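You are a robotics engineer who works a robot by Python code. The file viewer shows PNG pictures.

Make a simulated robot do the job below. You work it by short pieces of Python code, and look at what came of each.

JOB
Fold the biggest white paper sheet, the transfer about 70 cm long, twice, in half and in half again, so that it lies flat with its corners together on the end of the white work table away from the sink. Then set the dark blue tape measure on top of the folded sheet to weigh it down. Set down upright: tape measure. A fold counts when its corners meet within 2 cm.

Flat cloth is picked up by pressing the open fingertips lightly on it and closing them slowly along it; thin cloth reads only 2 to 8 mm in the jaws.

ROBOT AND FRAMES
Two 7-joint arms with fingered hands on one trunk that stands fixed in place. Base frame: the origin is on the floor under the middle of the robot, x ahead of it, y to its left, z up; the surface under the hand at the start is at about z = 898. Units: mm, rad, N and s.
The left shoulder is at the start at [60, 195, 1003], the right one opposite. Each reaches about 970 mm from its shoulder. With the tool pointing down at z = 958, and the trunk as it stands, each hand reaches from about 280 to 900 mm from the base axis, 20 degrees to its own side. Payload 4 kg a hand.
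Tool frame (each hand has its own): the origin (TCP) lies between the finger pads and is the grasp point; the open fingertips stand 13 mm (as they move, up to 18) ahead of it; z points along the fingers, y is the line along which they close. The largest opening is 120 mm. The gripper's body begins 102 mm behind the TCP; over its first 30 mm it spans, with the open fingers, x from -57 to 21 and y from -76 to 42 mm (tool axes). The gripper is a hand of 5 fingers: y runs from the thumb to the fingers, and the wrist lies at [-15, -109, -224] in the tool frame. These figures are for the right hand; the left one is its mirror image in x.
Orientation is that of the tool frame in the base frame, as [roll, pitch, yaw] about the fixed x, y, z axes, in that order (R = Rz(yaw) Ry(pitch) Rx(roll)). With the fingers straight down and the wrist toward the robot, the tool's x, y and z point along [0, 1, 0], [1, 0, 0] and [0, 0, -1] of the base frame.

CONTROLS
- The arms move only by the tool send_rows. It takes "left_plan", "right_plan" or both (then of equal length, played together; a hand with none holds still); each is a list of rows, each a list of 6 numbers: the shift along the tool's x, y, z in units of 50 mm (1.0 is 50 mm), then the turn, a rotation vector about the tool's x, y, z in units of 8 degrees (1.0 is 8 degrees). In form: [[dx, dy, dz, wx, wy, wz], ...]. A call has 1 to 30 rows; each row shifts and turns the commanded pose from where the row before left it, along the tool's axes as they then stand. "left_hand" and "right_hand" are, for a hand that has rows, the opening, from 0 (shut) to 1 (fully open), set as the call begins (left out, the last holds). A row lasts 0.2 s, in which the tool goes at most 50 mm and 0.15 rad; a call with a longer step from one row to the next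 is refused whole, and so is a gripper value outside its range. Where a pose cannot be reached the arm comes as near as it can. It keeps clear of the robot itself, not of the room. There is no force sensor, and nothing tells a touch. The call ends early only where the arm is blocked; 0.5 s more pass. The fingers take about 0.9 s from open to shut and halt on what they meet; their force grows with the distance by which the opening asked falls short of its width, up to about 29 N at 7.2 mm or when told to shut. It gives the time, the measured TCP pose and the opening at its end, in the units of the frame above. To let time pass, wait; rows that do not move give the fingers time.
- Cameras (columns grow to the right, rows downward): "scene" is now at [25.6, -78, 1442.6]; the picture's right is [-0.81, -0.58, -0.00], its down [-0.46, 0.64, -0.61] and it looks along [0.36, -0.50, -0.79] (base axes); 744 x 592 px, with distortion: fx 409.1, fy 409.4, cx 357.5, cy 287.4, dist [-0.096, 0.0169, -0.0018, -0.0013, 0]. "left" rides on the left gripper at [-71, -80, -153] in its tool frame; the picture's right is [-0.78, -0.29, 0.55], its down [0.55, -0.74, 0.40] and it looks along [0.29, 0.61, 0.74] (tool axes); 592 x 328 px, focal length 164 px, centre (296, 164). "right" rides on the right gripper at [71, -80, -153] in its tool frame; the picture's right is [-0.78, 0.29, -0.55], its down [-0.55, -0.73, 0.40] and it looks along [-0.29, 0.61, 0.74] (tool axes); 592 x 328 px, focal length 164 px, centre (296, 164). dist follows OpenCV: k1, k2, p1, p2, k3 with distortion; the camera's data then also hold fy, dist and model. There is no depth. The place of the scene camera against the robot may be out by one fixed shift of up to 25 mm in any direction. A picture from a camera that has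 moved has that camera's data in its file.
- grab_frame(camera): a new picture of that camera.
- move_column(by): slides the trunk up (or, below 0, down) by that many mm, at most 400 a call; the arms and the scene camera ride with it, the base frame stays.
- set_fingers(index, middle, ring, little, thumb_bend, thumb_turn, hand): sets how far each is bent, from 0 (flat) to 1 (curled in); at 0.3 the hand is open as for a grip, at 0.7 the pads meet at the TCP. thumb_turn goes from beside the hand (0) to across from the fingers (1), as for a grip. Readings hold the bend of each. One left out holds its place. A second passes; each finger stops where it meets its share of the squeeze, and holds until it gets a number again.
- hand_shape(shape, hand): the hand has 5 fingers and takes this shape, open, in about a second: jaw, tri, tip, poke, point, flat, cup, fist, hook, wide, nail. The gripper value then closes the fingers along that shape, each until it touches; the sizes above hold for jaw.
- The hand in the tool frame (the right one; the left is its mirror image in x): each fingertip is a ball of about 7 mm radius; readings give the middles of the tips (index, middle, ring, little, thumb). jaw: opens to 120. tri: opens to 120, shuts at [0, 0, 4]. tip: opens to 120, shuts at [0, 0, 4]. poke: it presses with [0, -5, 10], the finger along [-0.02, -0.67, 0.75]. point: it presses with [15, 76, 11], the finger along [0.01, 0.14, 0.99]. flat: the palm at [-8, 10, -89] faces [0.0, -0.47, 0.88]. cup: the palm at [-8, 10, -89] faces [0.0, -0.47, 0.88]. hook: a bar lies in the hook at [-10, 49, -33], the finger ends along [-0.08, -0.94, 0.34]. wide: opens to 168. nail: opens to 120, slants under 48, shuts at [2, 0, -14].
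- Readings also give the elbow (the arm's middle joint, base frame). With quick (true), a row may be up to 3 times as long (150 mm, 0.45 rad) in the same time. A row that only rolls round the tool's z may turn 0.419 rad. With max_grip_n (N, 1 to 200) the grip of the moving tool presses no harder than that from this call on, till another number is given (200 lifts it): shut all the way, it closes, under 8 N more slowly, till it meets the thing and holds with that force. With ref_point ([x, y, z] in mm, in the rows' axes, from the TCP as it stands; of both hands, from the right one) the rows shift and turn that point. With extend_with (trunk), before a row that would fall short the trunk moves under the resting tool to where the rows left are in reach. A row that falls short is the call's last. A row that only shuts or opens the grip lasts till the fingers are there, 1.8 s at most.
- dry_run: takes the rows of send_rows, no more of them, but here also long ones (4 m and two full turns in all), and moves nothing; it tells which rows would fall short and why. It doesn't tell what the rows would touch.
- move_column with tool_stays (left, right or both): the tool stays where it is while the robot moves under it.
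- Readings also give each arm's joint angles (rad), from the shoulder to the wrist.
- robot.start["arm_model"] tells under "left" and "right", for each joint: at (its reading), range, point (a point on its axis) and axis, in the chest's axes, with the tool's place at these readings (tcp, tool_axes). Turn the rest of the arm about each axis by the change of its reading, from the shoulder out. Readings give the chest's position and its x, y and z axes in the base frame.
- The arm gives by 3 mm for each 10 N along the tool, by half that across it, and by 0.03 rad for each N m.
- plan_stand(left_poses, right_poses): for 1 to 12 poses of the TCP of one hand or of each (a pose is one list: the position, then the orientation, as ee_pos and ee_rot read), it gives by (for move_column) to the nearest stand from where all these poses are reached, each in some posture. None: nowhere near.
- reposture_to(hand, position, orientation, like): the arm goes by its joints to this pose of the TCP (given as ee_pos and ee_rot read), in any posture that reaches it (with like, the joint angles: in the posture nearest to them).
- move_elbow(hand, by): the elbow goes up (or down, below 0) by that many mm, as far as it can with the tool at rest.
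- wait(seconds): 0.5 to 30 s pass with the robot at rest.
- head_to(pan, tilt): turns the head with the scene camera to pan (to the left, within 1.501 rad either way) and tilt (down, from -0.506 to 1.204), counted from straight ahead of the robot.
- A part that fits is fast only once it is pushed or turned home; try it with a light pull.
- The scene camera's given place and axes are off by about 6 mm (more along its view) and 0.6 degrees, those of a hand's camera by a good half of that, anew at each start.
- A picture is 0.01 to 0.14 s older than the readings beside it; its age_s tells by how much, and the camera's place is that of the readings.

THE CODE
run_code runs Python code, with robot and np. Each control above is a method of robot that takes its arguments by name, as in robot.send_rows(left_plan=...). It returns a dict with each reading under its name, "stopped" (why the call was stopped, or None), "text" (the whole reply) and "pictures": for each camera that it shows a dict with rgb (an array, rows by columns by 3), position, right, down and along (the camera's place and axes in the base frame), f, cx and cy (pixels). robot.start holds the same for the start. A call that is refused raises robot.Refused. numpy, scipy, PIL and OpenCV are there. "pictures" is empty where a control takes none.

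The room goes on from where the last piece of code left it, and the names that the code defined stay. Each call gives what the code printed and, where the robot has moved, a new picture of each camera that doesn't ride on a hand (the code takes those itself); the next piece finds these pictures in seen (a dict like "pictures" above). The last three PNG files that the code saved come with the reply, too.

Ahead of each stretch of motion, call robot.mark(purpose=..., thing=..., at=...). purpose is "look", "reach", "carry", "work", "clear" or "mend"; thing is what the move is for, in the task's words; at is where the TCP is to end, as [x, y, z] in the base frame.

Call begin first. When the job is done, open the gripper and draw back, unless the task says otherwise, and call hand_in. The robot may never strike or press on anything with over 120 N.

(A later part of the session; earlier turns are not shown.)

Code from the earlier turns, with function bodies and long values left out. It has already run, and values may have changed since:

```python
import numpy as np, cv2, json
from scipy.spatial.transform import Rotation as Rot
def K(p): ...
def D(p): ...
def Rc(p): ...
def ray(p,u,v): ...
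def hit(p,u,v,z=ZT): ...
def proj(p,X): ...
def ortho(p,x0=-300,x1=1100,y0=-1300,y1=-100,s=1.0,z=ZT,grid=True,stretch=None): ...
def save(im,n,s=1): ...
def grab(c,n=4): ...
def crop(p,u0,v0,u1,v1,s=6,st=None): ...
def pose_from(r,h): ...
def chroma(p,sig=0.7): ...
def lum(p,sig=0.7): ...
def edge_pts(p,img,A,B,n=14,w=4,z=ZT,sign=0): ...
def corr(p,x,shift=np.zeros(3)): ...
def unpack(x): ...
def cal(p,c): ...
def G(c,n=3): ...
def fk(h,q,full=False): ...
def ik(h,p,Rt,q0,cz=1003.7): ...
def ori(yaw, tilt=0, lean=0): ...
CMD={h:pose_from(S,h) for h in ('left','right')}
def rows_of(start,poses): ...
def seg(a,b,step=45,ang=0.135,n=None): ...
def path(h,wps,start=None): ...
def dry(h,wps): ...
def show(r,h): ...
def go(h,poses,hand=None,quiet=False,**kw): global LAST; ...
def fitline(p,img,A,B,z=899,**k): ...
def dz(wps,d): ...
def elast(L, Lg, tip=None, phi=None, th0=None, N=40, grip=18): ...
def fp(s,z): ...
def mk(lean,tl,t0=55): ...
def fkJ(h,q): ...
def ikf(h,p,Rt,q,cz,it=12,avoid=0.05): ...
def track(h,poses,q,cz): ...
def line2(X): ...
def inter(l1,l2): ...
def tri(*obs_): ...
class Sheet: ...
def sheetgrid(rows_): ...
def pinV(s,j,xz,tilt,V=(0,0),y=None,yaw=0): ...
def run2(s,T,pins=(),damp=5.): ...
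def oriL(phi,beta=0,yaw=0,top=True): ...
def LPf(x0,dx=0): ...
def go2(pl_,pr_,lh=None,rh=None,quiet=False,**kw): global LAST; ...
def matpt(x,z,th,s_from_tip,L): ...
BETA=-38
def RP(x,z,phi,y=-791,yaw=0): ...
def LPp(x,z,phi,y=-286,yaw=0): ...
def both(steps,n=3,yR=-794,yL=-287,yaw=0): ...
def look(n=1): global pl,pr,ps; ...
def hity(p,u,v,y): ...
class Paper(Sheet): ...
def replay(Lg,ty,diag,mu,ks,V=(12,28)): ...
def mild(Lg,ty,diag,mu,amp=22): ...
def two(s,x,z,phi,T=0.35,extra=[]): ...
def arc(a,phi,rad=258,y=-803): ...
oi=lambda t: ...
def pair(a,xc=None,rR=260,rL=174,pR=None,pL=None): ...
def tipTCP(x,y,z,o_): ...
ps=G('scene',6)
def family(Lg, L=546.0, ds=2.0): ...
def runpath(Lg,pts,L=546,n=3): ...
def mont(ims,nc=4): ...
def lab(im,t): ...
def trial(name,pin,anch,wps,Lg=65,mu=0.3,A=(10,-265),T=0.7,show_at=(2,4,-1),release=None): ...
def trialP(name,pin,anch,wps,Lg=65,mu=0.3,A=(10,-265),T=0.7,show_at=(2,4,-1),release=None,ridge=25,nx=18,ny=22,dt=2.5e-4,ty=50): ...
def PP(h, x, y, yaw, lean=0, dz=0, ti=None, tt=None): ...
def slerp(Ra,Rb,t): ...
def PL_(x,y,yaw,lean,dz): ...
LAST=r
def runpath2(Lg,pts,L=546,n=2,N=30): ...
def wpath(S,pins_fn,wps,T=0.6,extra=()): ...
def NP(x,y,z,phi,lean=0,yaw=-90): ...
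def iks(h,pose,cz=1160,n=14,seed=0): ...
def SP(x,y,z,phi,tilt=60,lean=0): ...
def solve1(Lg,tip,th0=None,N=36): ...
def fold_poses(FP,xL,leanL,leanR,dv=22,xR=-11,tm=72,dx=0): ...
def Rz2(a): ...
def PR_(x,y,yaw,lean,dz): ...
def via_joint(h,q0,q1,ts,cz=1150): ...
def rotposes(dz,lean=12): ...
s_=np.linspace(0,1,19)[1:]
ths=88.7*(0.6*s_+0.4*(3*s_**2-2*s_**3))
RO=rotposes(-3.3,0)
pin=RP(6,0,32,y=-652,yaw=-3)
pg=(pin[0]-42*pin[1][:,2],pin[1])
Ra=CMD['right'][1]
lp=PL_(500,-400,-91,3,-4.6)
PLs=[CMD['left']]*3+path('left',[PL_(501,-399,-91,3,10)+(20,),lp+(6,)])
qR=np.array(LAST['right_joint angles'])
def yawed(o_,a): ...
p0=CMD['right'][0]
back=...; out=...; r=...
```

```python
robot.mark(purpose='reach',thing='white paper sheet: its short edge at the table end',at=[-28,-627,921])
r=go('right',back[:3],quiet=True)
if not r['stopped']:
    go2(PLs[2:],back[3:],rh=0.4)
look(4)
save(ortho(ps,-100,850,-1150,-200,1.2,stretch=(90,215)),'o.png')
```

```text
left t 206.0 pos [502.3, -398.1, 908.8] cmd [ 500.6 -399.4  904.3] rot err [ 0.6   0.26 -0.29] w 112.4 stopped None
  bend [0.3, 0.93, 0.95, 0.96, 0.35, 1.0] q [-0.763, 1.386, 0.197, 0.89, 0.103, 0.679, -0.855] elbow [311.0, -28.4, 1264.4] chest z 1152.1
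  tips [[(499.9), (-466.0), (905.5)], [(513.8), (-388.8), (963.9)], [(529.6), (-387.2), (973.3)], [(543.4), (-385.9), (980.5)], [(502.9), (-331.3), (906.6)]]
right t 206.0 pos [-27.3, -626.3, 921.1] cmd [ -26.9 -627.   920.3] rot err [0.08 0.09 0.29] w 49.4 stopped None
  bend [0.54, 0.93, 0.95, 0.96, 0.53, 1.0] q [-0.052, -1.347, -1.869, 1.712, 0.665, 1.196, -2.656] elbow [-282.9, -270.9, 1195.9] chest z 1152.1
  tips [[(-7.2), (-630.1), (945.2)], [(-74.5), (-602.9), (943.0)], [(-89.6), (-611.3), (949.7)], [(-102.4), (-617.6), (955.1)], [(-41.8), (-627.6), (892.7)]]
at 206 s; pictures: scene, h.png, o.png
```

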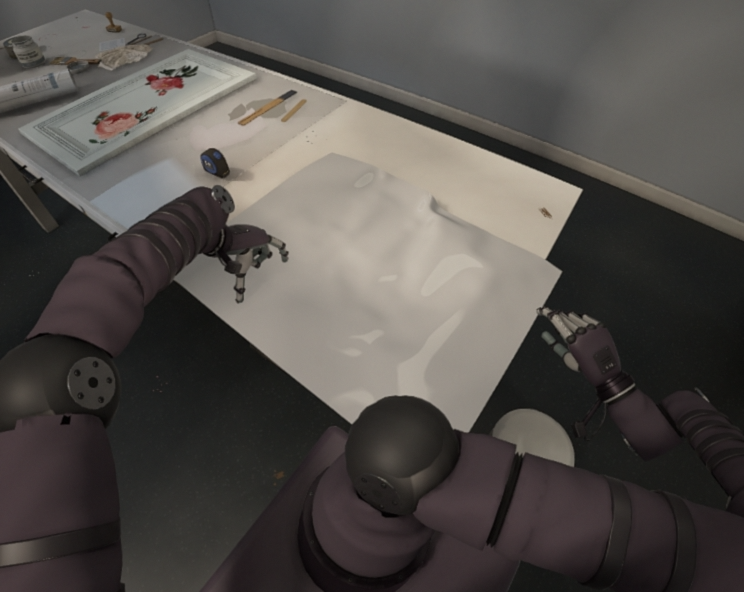

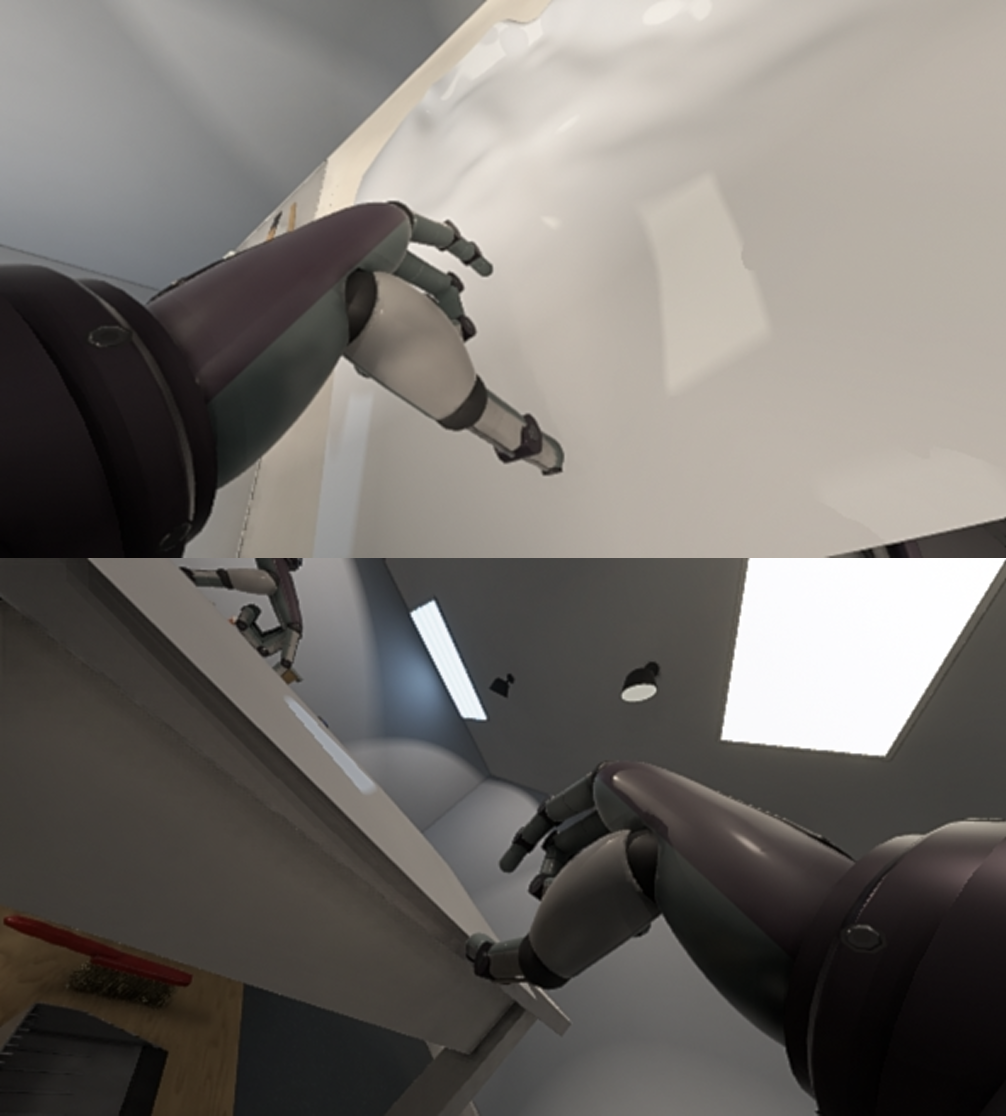

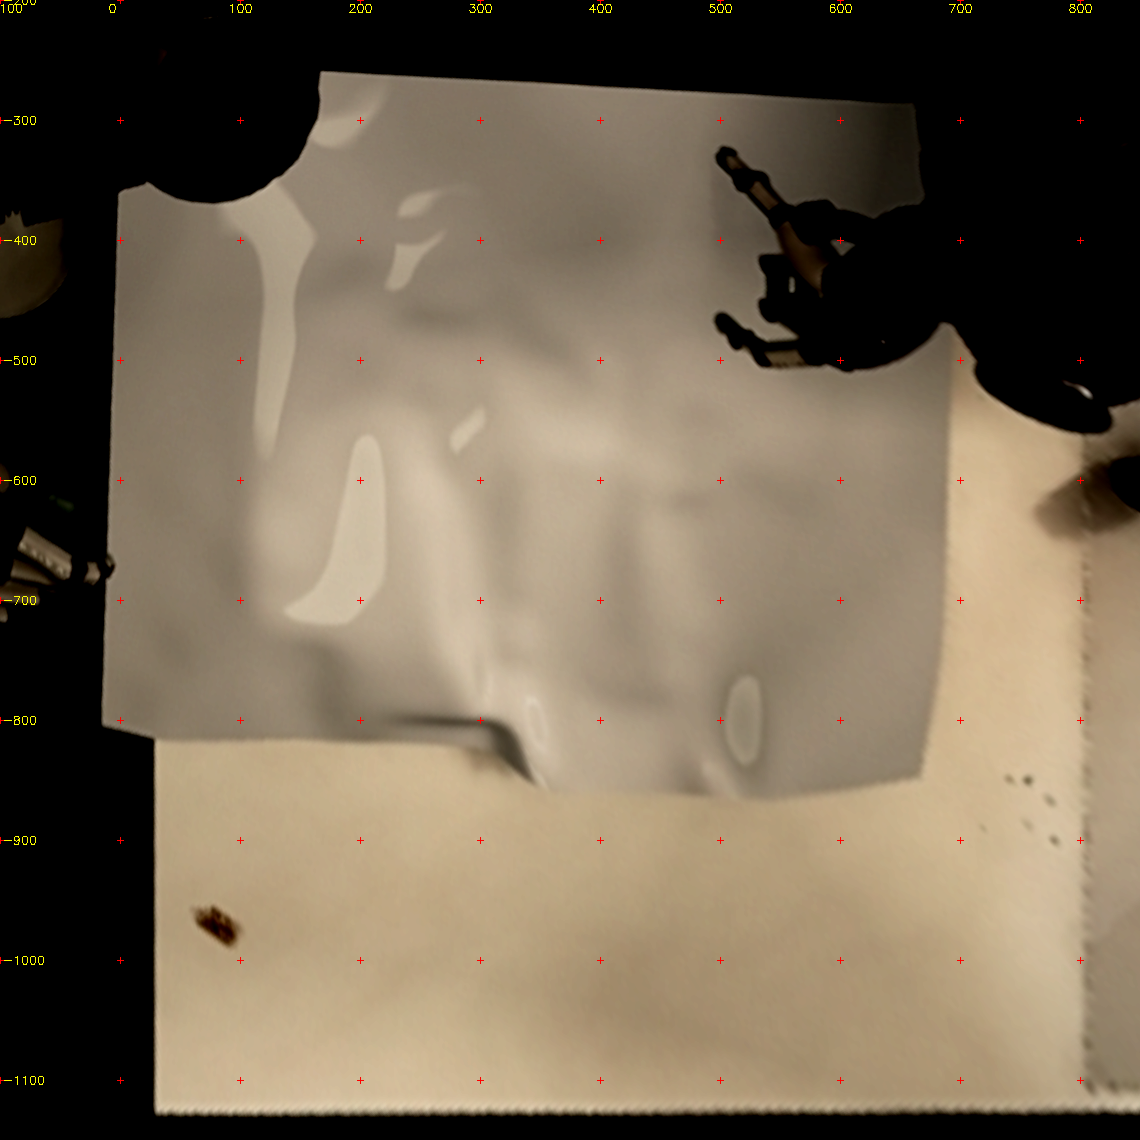

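```python
pin=RP(7,-1.5,32,y=-653,yaw=-3)
robot.mark(purpose='reach',thing='white paper sheet: pinch its short edge',at=[7,-653,898])
go('right',path('right',[pin+(15,)]),quiet=True)
r=go('right',[CMD['right']],hand=0.0,max_grip_n=6)
look(4)
save(crop(ps,470,250,620,400,6,st=(40,200)),'a.png')
```

```text
right t 211.0 pos [3.5, -649.0, 901.1] cmd [   3.8 -650.6  899.6] rot err [0.07 0.13 0.26] w 0.0 stopped None
  bend [0.7, 0.93, 0.95, 0.96, 0.7, 1.0] q [-0.154, -1.386, -1.88, 1.676, 0.675, 1.133, -2.695] elbow [-277.4, -297.3, 1176.0] chest z 1154.3
  tips [[(9.6), (-651.9), (899.7)], [(-44.5), (-625.6), (923.3)], [(-59.3), (-633.3), (929.4)], [(-72.5), (-641.7), (935.8)], [(1.2), (-651.0), (890.4)]]
at 211 s; pictures: scene, h.png, a.png
```

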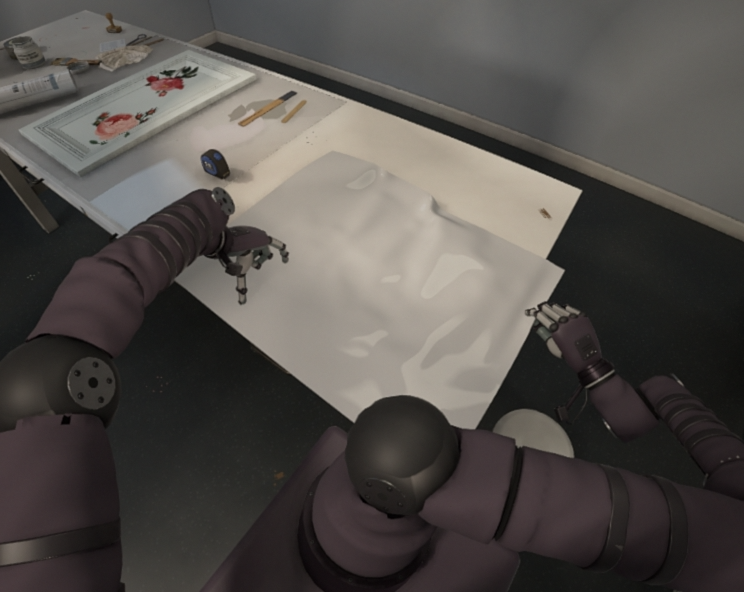

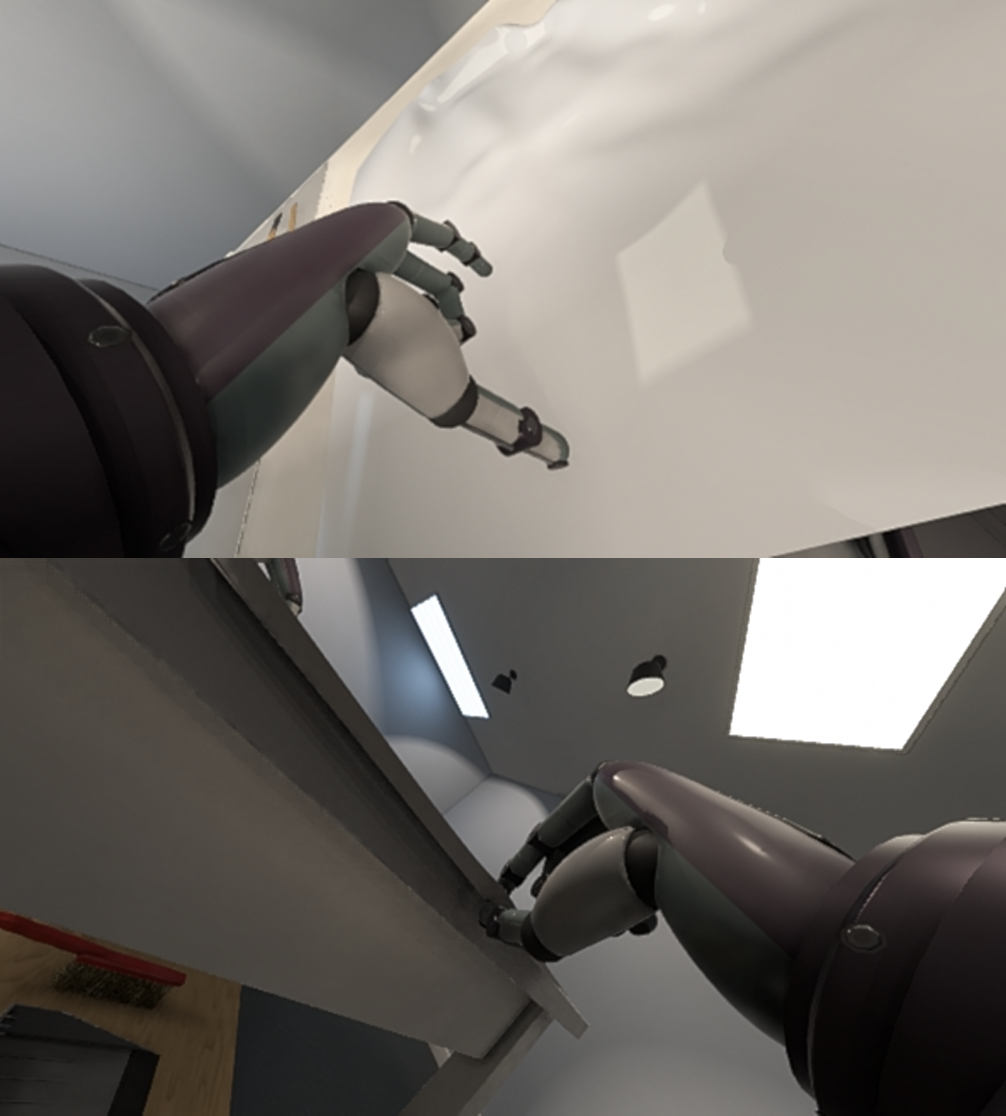

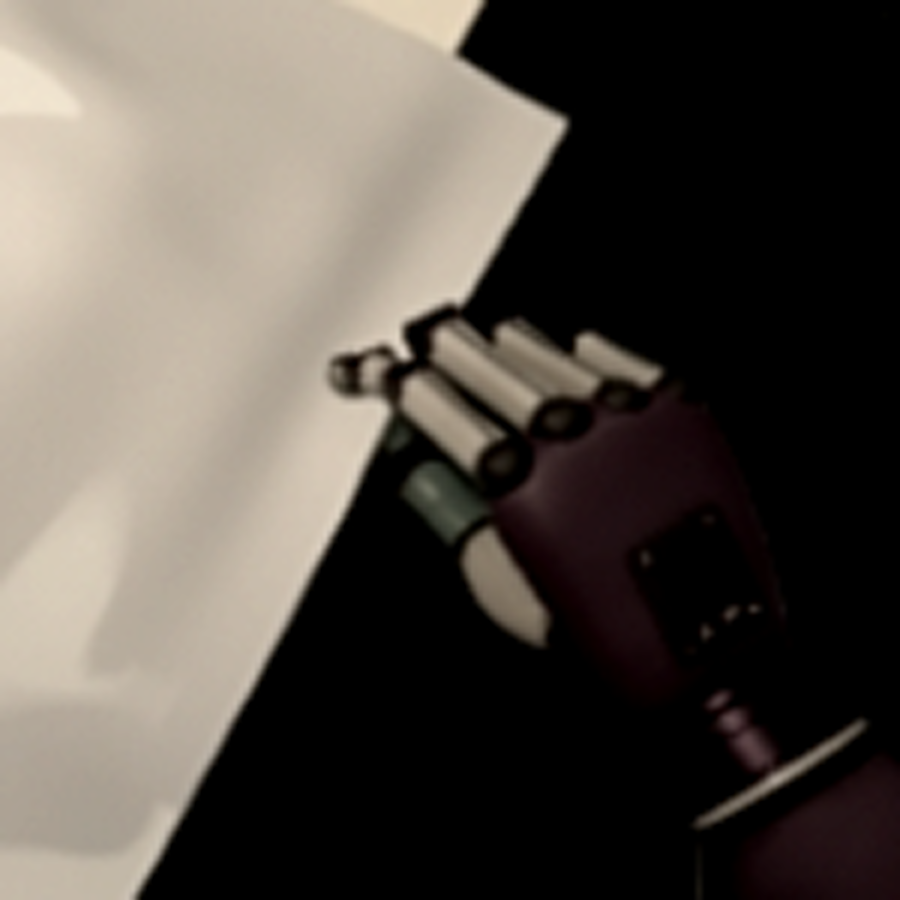

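```python
Bc=np.array([701.,-288.]); n=9; PLs=[CMD['left']]; PRs=[RP(8,14,36,y=-653,yaw=-3)]
for k in range(1,n+1):
    s=k/n; s=0.5*s+0.5*(3*s*s-2*s**3); T_=lambda p:Bc+np.array([99,16])*s+Rz2(3*s)@(np.array(p)-Bc)
    a=T_((500,-400)); b=T_((8+3*min(1,3*s),-653))
    PLs.append(PL_(a[0]+2*s,a[1],-91+3*s,3-17*s,-4.8)); m=min(1,0.5+4*s)
    PRs.append(RP(b[0],28*m,32+10*m,y=b[1],yaw=-3+3*s))
r=robot.dry_run(left_plan=rows_of(CMD['left'],PLs),right_plan=rows_of(CMD['right'],PRs)); print(r['text'][:200])
if 'every row' in r['text']:
    robot.mark(purpose='work',thing='white paper sheet: slide it up to the glass edge',at=[130,-673,927])
    go2(PLs,PRs)
    look(4)
    save(ortho(ps,0,950,-1150,-200,1.2,stretch=(70,215)),'o.png')
```

```text
every row is in reach
left fingertips at the last pose, as now bent (base frame): [[612.0, -459.0, 903.0], [602.0, -382.0, 961.0], [614.0, -379.0, 975.0], [625.0, -378.0, 985.0], [601.0, -327.0, 901.0
left t 215.9 pos [607.4, -391.5, 909.6] cmd [ 607.  -393.7  904.2] rot err [ 0.68  0.05 -0.27] w 112.9 stopped None
  bend [0.3, 0.93, 0.95, 0.96, 0.3, 1.0] q [-0.778, 1.478, 0.087, 0.723, -0.024, 0.553, -0.862] elbow [311.3, -42.9, 1235.6] chest z 1154.0
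  tips [[(610.2), (-459.3), (906.1)], [(601.9), (-382.2), (965.6)], [(614.2), (-379.8), (979.2)], [(625.2), (-377.8), (990.0)], [(598.1), (-324.0), (906.3)]]
right t 215.9 pos [128.0, -669.7, 928.6] cmd [ 127.2 -670.4  929.6] rot err [0.44 0.2  0.21] w 0.0 stopped None
  bend [0.7, 1.0, 1.0, 1.0, 0.7, 1.0] q [-0.262, -1.23, -1.754, 1.904, 0.775, 0.752, -2.786] elbow [-252.1, -347.2, 1217.1] chest z 1154.0
  tips [[(133.9), (-672.3), (926.1)], [(76.6), (-642.7), (969.1)], [(65.1), (-651.5), (977.9)], [(55.9), (-661.0), (984.6)], [(124.0), (-671.8), (918.5)]]
at 216 s; pictures: scene, h.png, o.png
```

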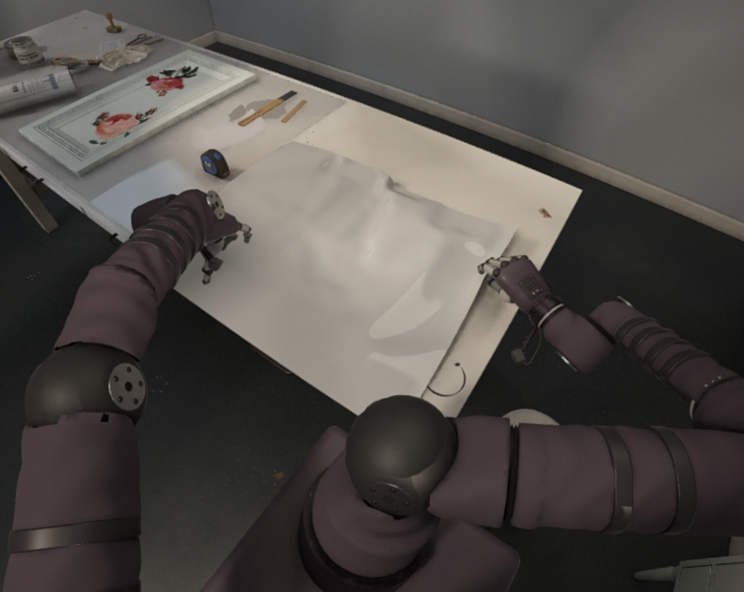

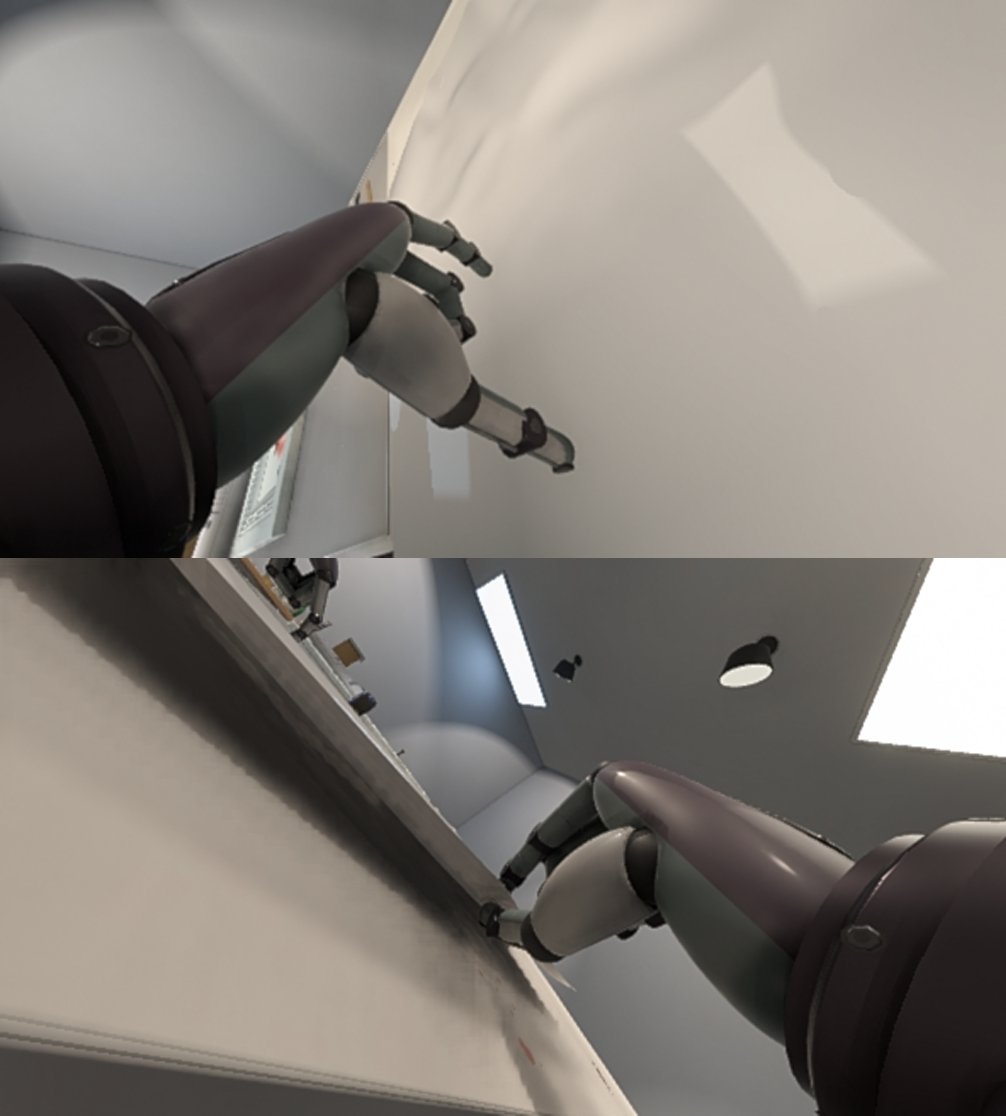

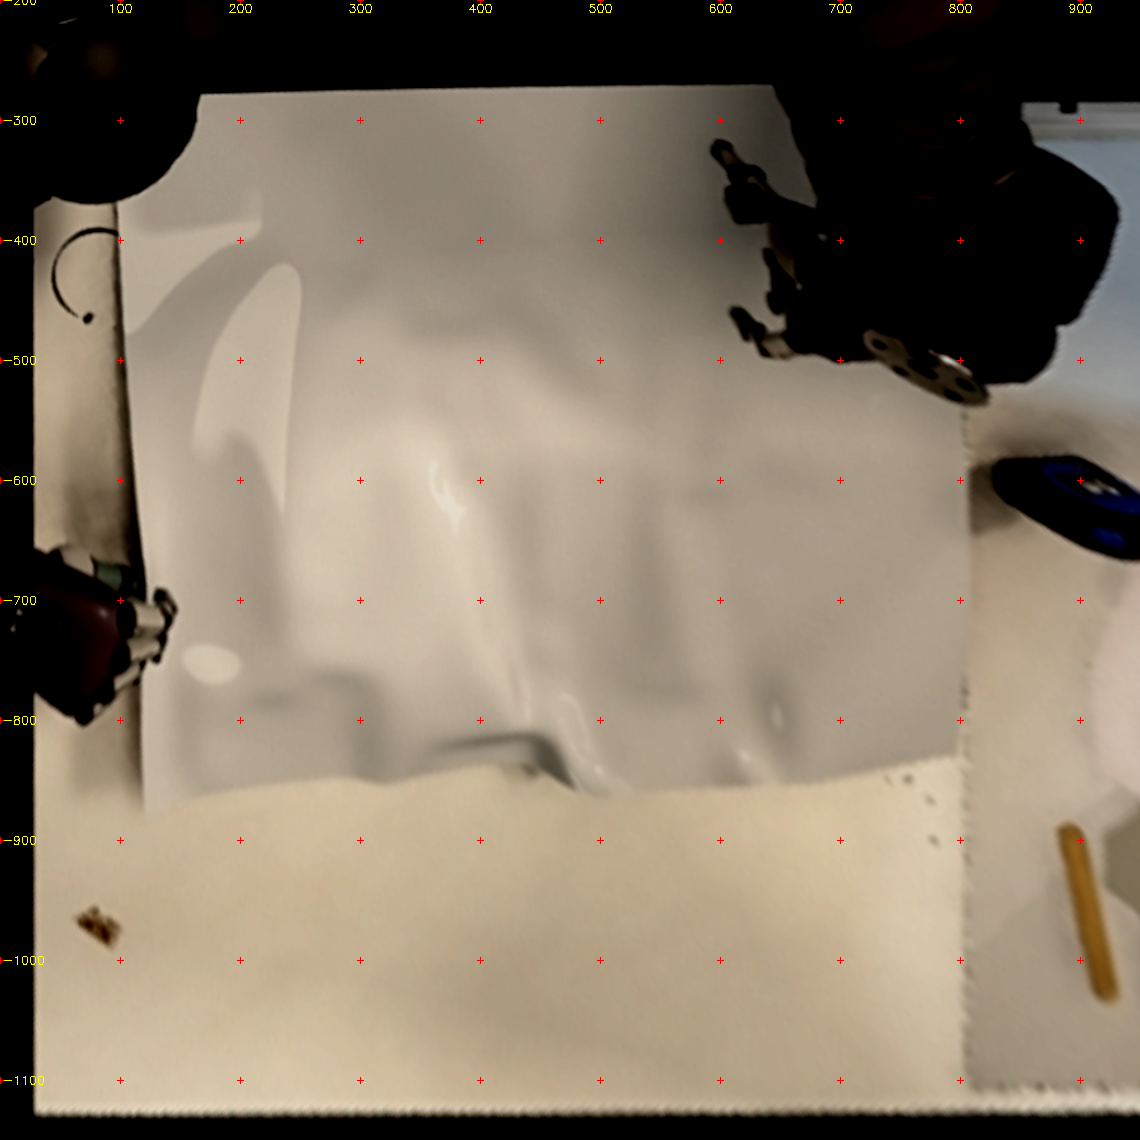

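```python
def left_to_side(x,beta,phi=0):
    global BETA
    BETA=beta; pinL=LPp(x,-1,phi,y=-291); pgL=(pinL[0]+[22,42,0],pinL[1])
    qL=np.array(LAST['left_joint angles']); qT,e,_=ikf('left',*pgL,np.array([-0.43,1.24,0.1,1.5,0.8,1.4,1.2]),1152,30)
    V=via_joint('left',qL,qT,[0.25,0.5,0.75],1152)
    w=[(CMD['left'][0]+[-8,10,40],CMD['left'][1],25),(np.array([535,-325,985.]),V[0][1],48,0.145),(np.array([450,-255,975.]),V[1][1],48,0.145),(np.array([(x+22+450)/2,-225,935.]),V[2][1],48,0.145),pgL+(48,0.145)]
    return path('left',w),pinL,qT
for beta in (-45,-50):
    for x in (245,225,205):
        P,pinL,qT=left_to_side(x,beta)
        r=robot.dry_run(left_plan=rows_of(CMD['left'],P[1::2]+[P[-1],pinL,LPp(x+12,40,35,y=-291),LPp(x+40,100,60,y=-291),LPp(x+90,150,78,y=-291)]))
        print(beta,x,len(P),len(P[1::2])+2,qT.round(2),r['text'][:230].split('\n')[0])
```

```text
-45 245 22 13 [-0.55  1.13  0.09  1.77  0.82  0.79  0.75] every row is in reach
-45 225 22 13 [-0.55  1.12  0.11  1.82  0.85  0.74  0.72] every row is in reach
-45 205 22 13 [-0.56  1.11  0.13  1.87  0.89  0.7   0.69] every row is in reach
-50 245 22 13 [-0.57  1.15  0.08  1.7   0.75  0.86  0.78] every row is in reach
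-50 225 22 13 [-0.58  1.14  0.09  1.76  0.78  0.82  0.75] every row is in reach
-50 205 22 13 [-0.59  1.13  0.11  1.81  0.81  0.78  0.73] every row is in reach
at 218 s; pictures: scene
```

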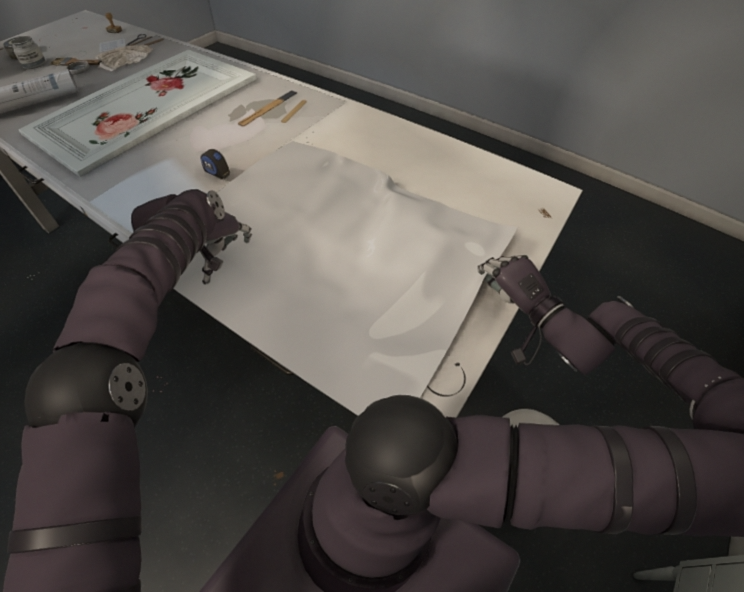

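```python
L=684
tips=[(-672,45),(-650,105),(-600,175),(-530,230),(-450,258),(-365,262),(-280,240),(-200,200),(-130,150),(-75,100),(-40,62)]
def strip(Lg,tips,du):
    th=None; out=[]
    for tp in tips:
        th,x,z,F=elast(L,Lg,tip=tp,th0=th if th is not None else np.linspace(0,1,38)**6*0.6,N=38); s=np.linspace(0,L,39); sm=(s[1:]+s[:-1])/2
        out.append((tp[0],tp[1],np.degrees(th[-1]),np.interp(L-du,s,x),np.interp(L-du,s,z),np.degrees(np.interp(L-du,sm,th)),F[0]/(L-F[1]),x.min()))
    return np.array(out)
for Lg in (65,90): print(strip(Lg,tips,50).round(2))
St=(strip(65,tips,50)+strip(90,tips,50))/2
for beta in (-42,-47):
    for x in (185,165,145,125):
        P,pinL,qT=left_to_side(x,beta); du=x-98-17; St=(strip(65,tips,du)+strip(90,tips,du))/2
        fold=[LPp(800+s[3],max(s[4],15),s[5],y=-291) for s in St]+[LPp(800-17-du,15,175,y=-291)]
        r=robot.dry_run(left_plan=rows_of(CMD['left'],P[1::2]+[P[-1],pinL]+fold))
        print(beta,x,len(P[1::2])+2,r['text'][:230].split('\n')[0])
```

```text
[[-672.     45.     39.1  -631.31   15.74   27.92    0.01 -672.02]
 [-650.    105.     48.87 -615.4    67.2    44.25   -0.3  -649.29]
 [-600.    175.     66.33 -578.68  128.28   63.32   -0.21 -599.54]
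 [-530.    230.     82.37 -522.83  179.18   80.94   -0.06 -529.86]
 [-450.    258.     96.41 -455.79  207.12   96.67    0.05 -464.56]
 [-365.    262.    108.05 -381.35  213.61  110.14    0.11 -435.57]
 [-280.    240.    117.76 -304.66  195.46  121.87    0.12 -416.49]
 [-200.    200.    122.96 -228.95  158.34  129.25    0.1  -397.3 ]
 [-130.    150.    117.11 -154.93  105.97  125.44    0.04 -367.82]
 [ -75.    100.    106.37  -91.61   52.32  116.28   -0.02 -330.43]
 [ -40.     62.    128.34  -73.51   24.58  140.17   -0.   -329.24]]
[[-672.     45.     36.41 -631.07   17.34   27.33    0.23 -672.76]
 [-650.    105.     48.37 -615.47   67.5    44.15   -0.18 -649.56]
 [-600.    175.     66.98 -579.39  128.15   63.96   -0.13 -599.72]
 [-530.    230.     84.9  -525.03  179.05   82.98   -0.   -530.  ]
 [-450.    258.    101.95 -460.41  207.98  101.17    0.1  -471.25]
 [-365.    262.    117.85 -388.89  216.98  118.3     0.15 -440.38]
 [-280.    240.    133.51 -315.24  203.41  135.24    0.16 -418.86]
 [-200.    200.    147.31 -242.94  173.21  150.31    0.14 -398.18]
 [-130.    150.    157.69 -177.    131.69  161.89    0.1  -375.67]
 [ -75.    100.    163.9  -123.62   87.17  169.21    0.06 -353.87]
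 [ -40.     62.    166.18  -89.03   51.34  172.39    0.04 -336.55]]
-42 185 13 left hand would fall short: row 13, 14, 15, 16, 17, 23, 24, 25 (row 13: the arm would meet the robot's body; short by 6.0 mm and 0.0 rad; another posture of the arm reaches the last pose; with extend_with the robot looks for a pla
-42 165 13 left hand would fall short: row 13, 14, 15, 16, 17, 23, 24, 25 (row 13: the arm would meet the robot's body; short by 48.0 mm and 0.0 rad; another posture of the arm reaches the last pose; with extend_with the robot looks for a pl
-42 145 13 left hand would fall short: row 11, 12, 13, 14, 15, 16, 17, 23, 24, 25 (row 11: the arm would meet the robot's body; short by 18.0 mm and 0.087 rad; the last pose is in reach with the trunk moved by -150.0 mm; with extend_with the
-42 125 13 left hand would fall short: row 11, 12, 13, 14, 15, 16, 17, 22, 23, 24, 25 (row 11: the arm would meet the robot's body; short by 45.0 mm and 0.209 rad; the last pose is in reach with the trunk moved by -50.0 mm; with extend_with 
-47 185 13 left hand would fall short: row 14, 15, 16, 17, 18, 23, 24, 25 (row 14: the arm would meet the robot's body; short by 4.0 mm and 0.105 rad; another posture of the arm reaches the last pose; with extend_with the robot looks for a p
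-47 165 13 left hand would fall short: row 13, 14, 15, 16, 17, 23, 24, 25 (row 13: the arm would meet the robot's body; short by 35.0 mm and 0.0 rad; another posture of the arm reaches the last pose; with extend_with the robot looks for a pl
-47 145 13 left hand would fall short: row 11, 12, 13, 14, 15, 16, 17, 23, 24, 25 (row 11: the arm would meet the robot's body; short by 12.0 mm and 0.052 rad; the last pose is in reach with the trunk moved by -150.0 mm; with extend_with the
-47 125 13 left hand would fall short: row 11, 12, 13, 14, 15, 16, 17, 23, 24, 25 (row 11: the arm would meet the robot's body; short by 43.0 mm and 0.192 rad; the last pose is in reach with the trunk moved by -50.0 mm; with extend_with the
at 224 s; pictures: scene
```

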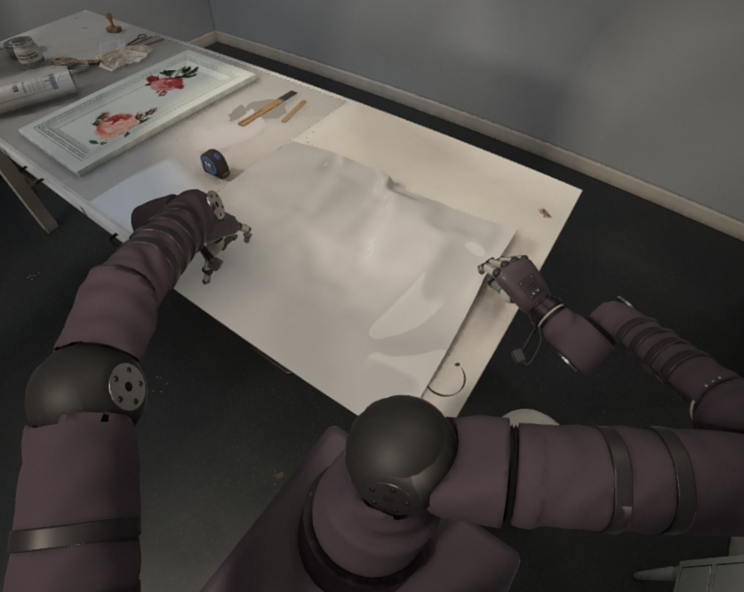

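```python
P,pinL,qT=left_to_side(205,-45); du=90
St=(strip(65,tips,du)+strip(90,tips,du))/2; print(St.round(0))
fold=[LPp(800+s[3],max(s[4],15),s[5] if k<8 else (150,160,170)[k-8],y=-289) for k,s in enumerate(St)]+[LPp(800-17-du,15,175,y=-289)]
r=robot.dry_run(left_plan=rows_of(CMD['left'],P[1::2]+[P[-1],pinL]+fold)); print(r['text'].split('\n')[0])
phR=[45,52,66,82,96,108,112,110,105,100,96]
foldR=[RP(800+s[0],s[1],ph,y=-671) for s,ph in zip(St,phR)]+[RP(778,32,92,y=-671)]
r=robot.dry_run(right_plan=rows_of(CMD['right'],foldR)); print(r['text'].split('\n')[0])
```

```text
[[-672.   45.   38. -594.    3.   12.    0. -672.]
 [-650.  105.   49. -585.   41.   36.   -0. -649.]
 [-600.  175.   67. -560.   93.   58.   -0. -600.]
 [-530.  230.   84. -517.  140.   78.   -0. -530.]
 [-450.  258.   99. -464.  168.   97.    0. -468.]
 [-365.  262.  113. -402.  179.  115.    0. -438.]
 [-280.  240.  126. -336.  169.  133.    0. -418.]
 [-200.  200.  135. -268.  142.  147.    0. -398.]
 [-130.  150.  137. -199.   99.  155.    0. -372.]
 [ -75.  100.  135. -139.   51.  158.    0. -342.]
 [ -40.   62.  147. -118.   27.  172.    0. -333.]]
left hand would fall short: row 24, 25 (row 24: joint 2, 7 at its end (1 is at the shoulder); short by 16.0 mm and 0.087 rad; another posture of the arm reaches the last pose; with extend_with the robot looks for a place from which the rows are in reach)
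every row is in reach
at 226 s; pictures: scene
```

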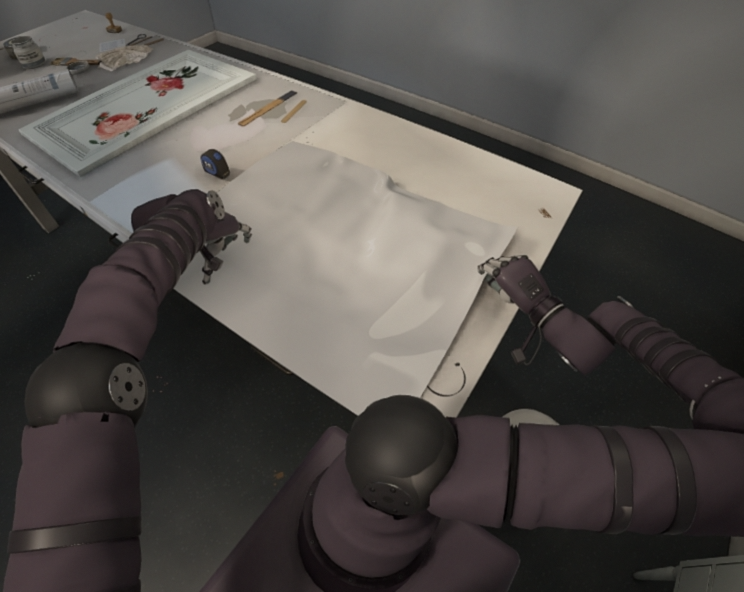

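```python
robot.mark(purpose='reach',thing='white paper sheet: near edge by the flap corner',at=[205,-291,898])
r=go('left',P[:2],quiet=True)
if not r['stopped']: r=go('left',P[2:],hand=0.35)
look(4)
save(ortho(ps,0,950,-1150,-200,1.2,stretch=(70,215)),'o.png')
```

```text
left t 231.4 pos [229.7, -244.6, 898.7] cmd [ 230.2 -245.8  898. ] rot err [-0.24 -0.45  0.11] w 43.0 stopped None
  bend [0.56, 0.93, 0.95, 0.96, 0.56, 1.0] q [-0.651, 1.105, 0.01, 1.868, 1.014, 0.771, 0.606] elbow [323.6, 44.7, 1337.5] chest z 1151.5
  tips [[(225.9), (-248.1), (870.7)], [(262.6), (-198.7), (907.1)], [(258.9), (-180.7), (908.7)], [(254.8), (-165.8), (910.0)], [(226.5), (-247.8), (927.8)]]
at 231 s; pictures: scene, h.png, o.png
```

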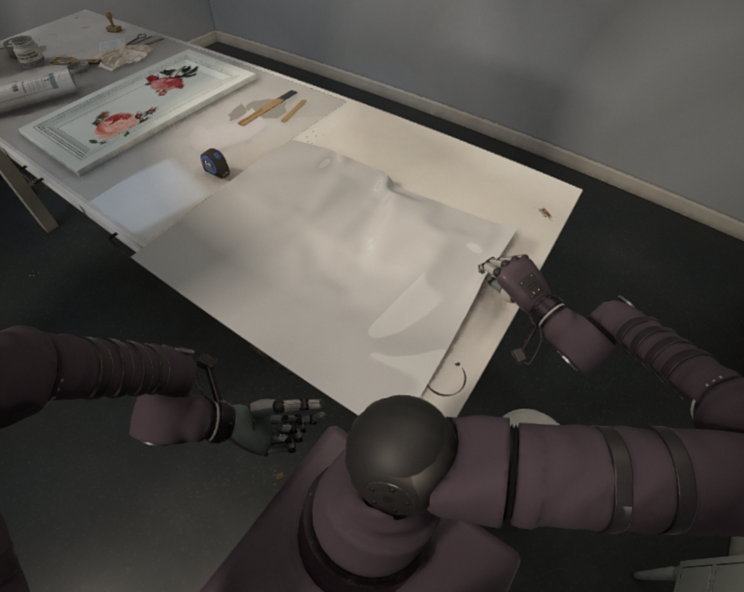

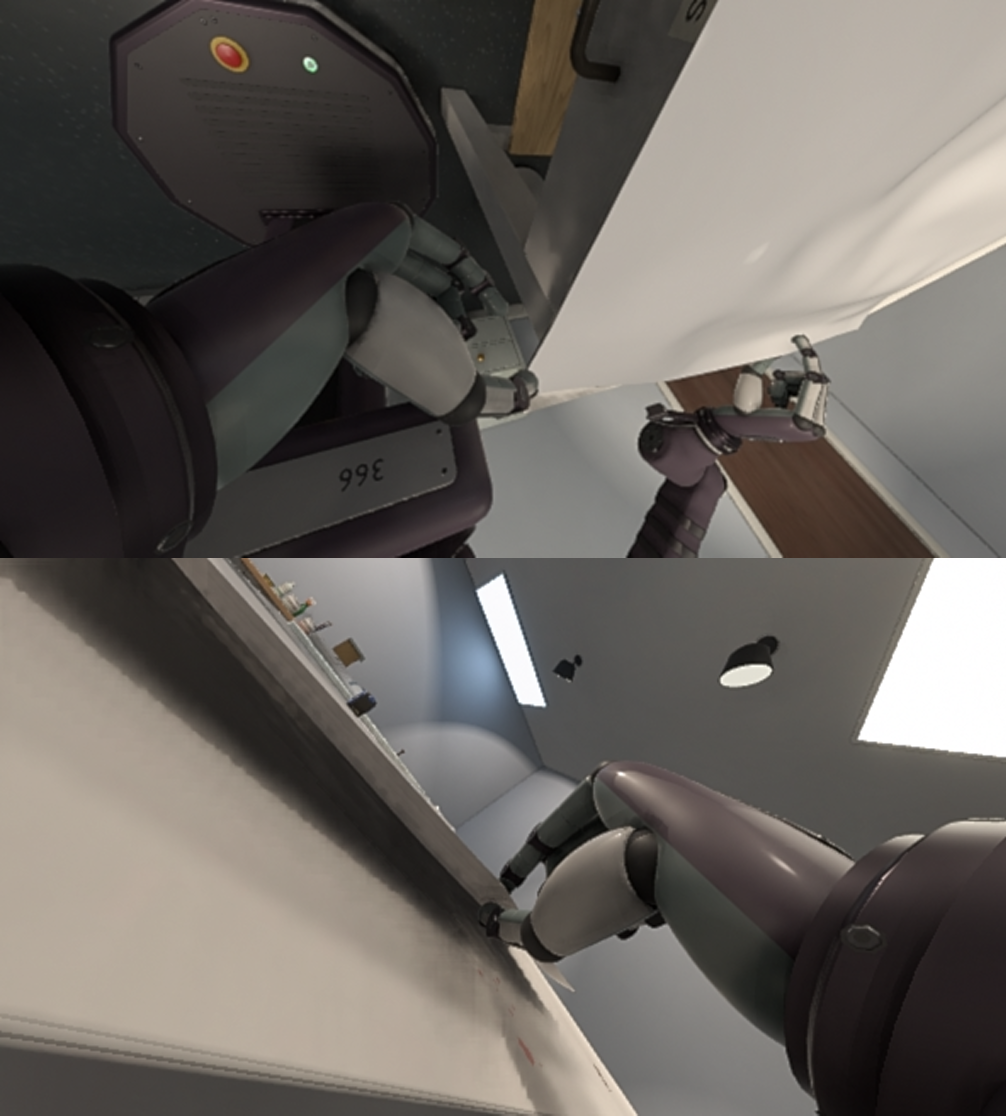

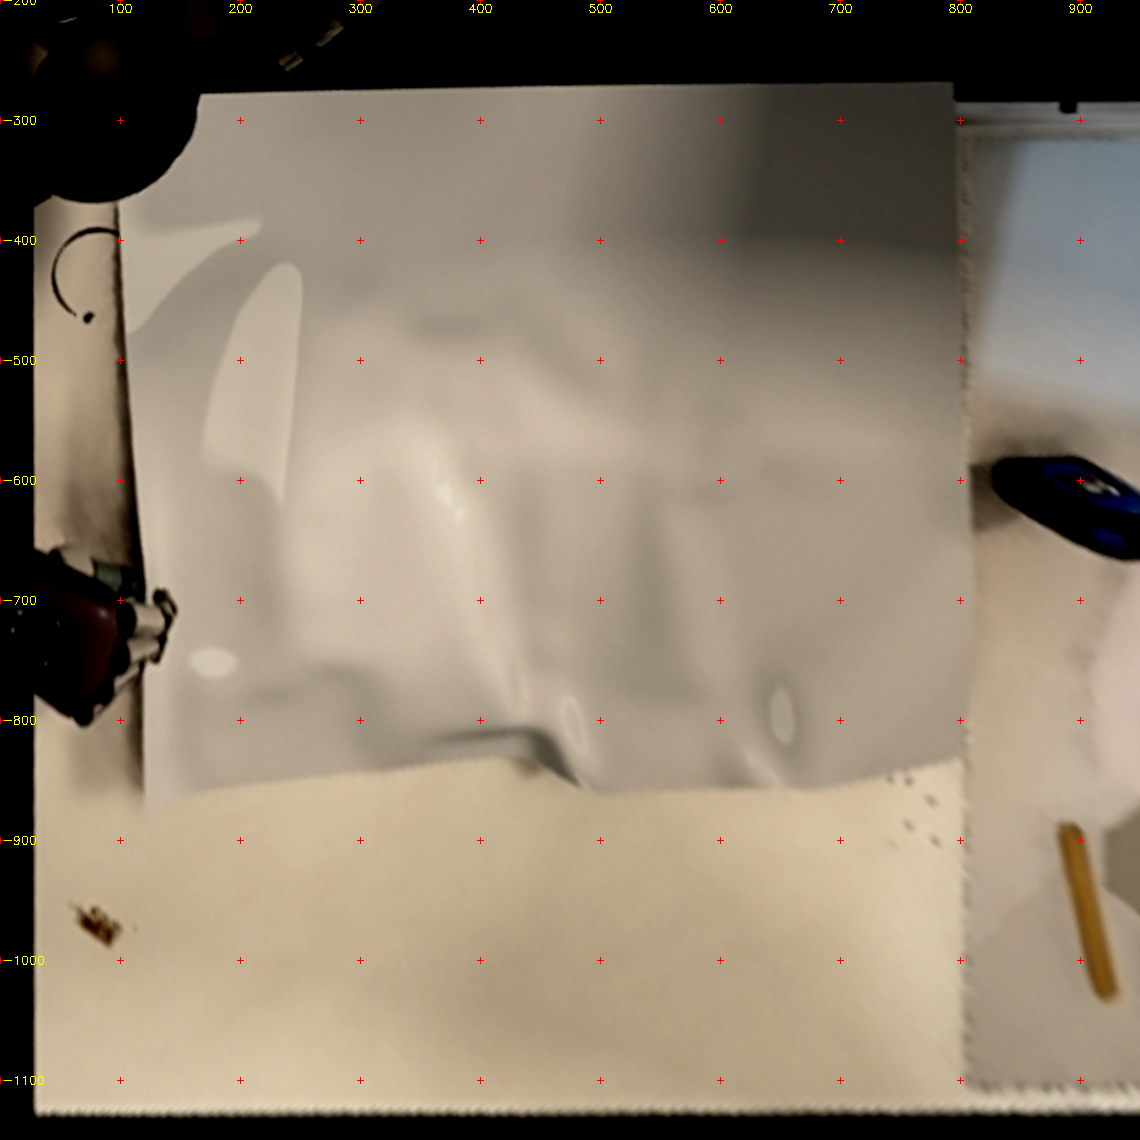

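```python
pinL=LPp(206,-1,0,y=-293)
go('left',path('left',[pinL+(16,)]),quiet=True)
r=go('left',[CMD['left']],hand=0.0,max_grip_n=6)
show(r,'right')
look(4)
def pc(h,r=None):
    r=r or LAST; p,Rr=pose_from(r,h); t=np.array(r[h+'_fingertips']); return p+Rr@((t[0]+t[4])/2)
D0=np.linalg.norm(pc('left')-pc('right')); print(pc('left'),pc('right'),D0)
save(crop(ps,250,330,400,450,6,st=(20,200)),'a.png')
```

```text
left t 234.9 pos [208.4, -289.7, 897.8] cmd [ 209.2 -289.8  898. ] rot err [ 0.16 -0.22  0.06] w 0.0 stopped None
  bend [0.7, 0.93, 0.95, 0.96, 0.7, 1.0] q [-0.712, 1.154, 0.061, 1.808, 1.047, 0.733, 0.661] elbow [314.1, 25.3, 1329.3] chest z 1151.5
  tips [[(204.5), (-293.8), (892.3)], [(242.3), (-244.4), (906.0)], [(237.9), (-225.9), (907.4)], [(233.9), (-210.9), (908.7)], [(205.0), (-293.2), (904.7)]]
right t 234.9 pos [127.8, -669.7, 928.8] cmd [ 127.2 -670.4  929.6] rot err [0.42 0.08 0.24] w 0.0 stopped None
  bend [0.7, 1.0, 1.0, 1.0, 0.7, 1.0] q [-0.258, -1.227, -1.751, 1.906, 0.777, 0.752, -2.784] elbow [-253.7, -345.3, 1215.0] chest z 1151.5
  tips [[(133.7), (-672.3), (926.3)], [(76.5), (-642.6), (969.2)], [(64.9), (-651.4), (978.0)], [(55.7), (-660.8), (984.8)], [(123.8), (-671.8), (918.7)]]
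[ 204.7737 -293.4949  898.5148] [ 128.7097 -672.0418  922.4791] 386.8562528898221
at 235 s; pictures: scene, h.png, a.png
```

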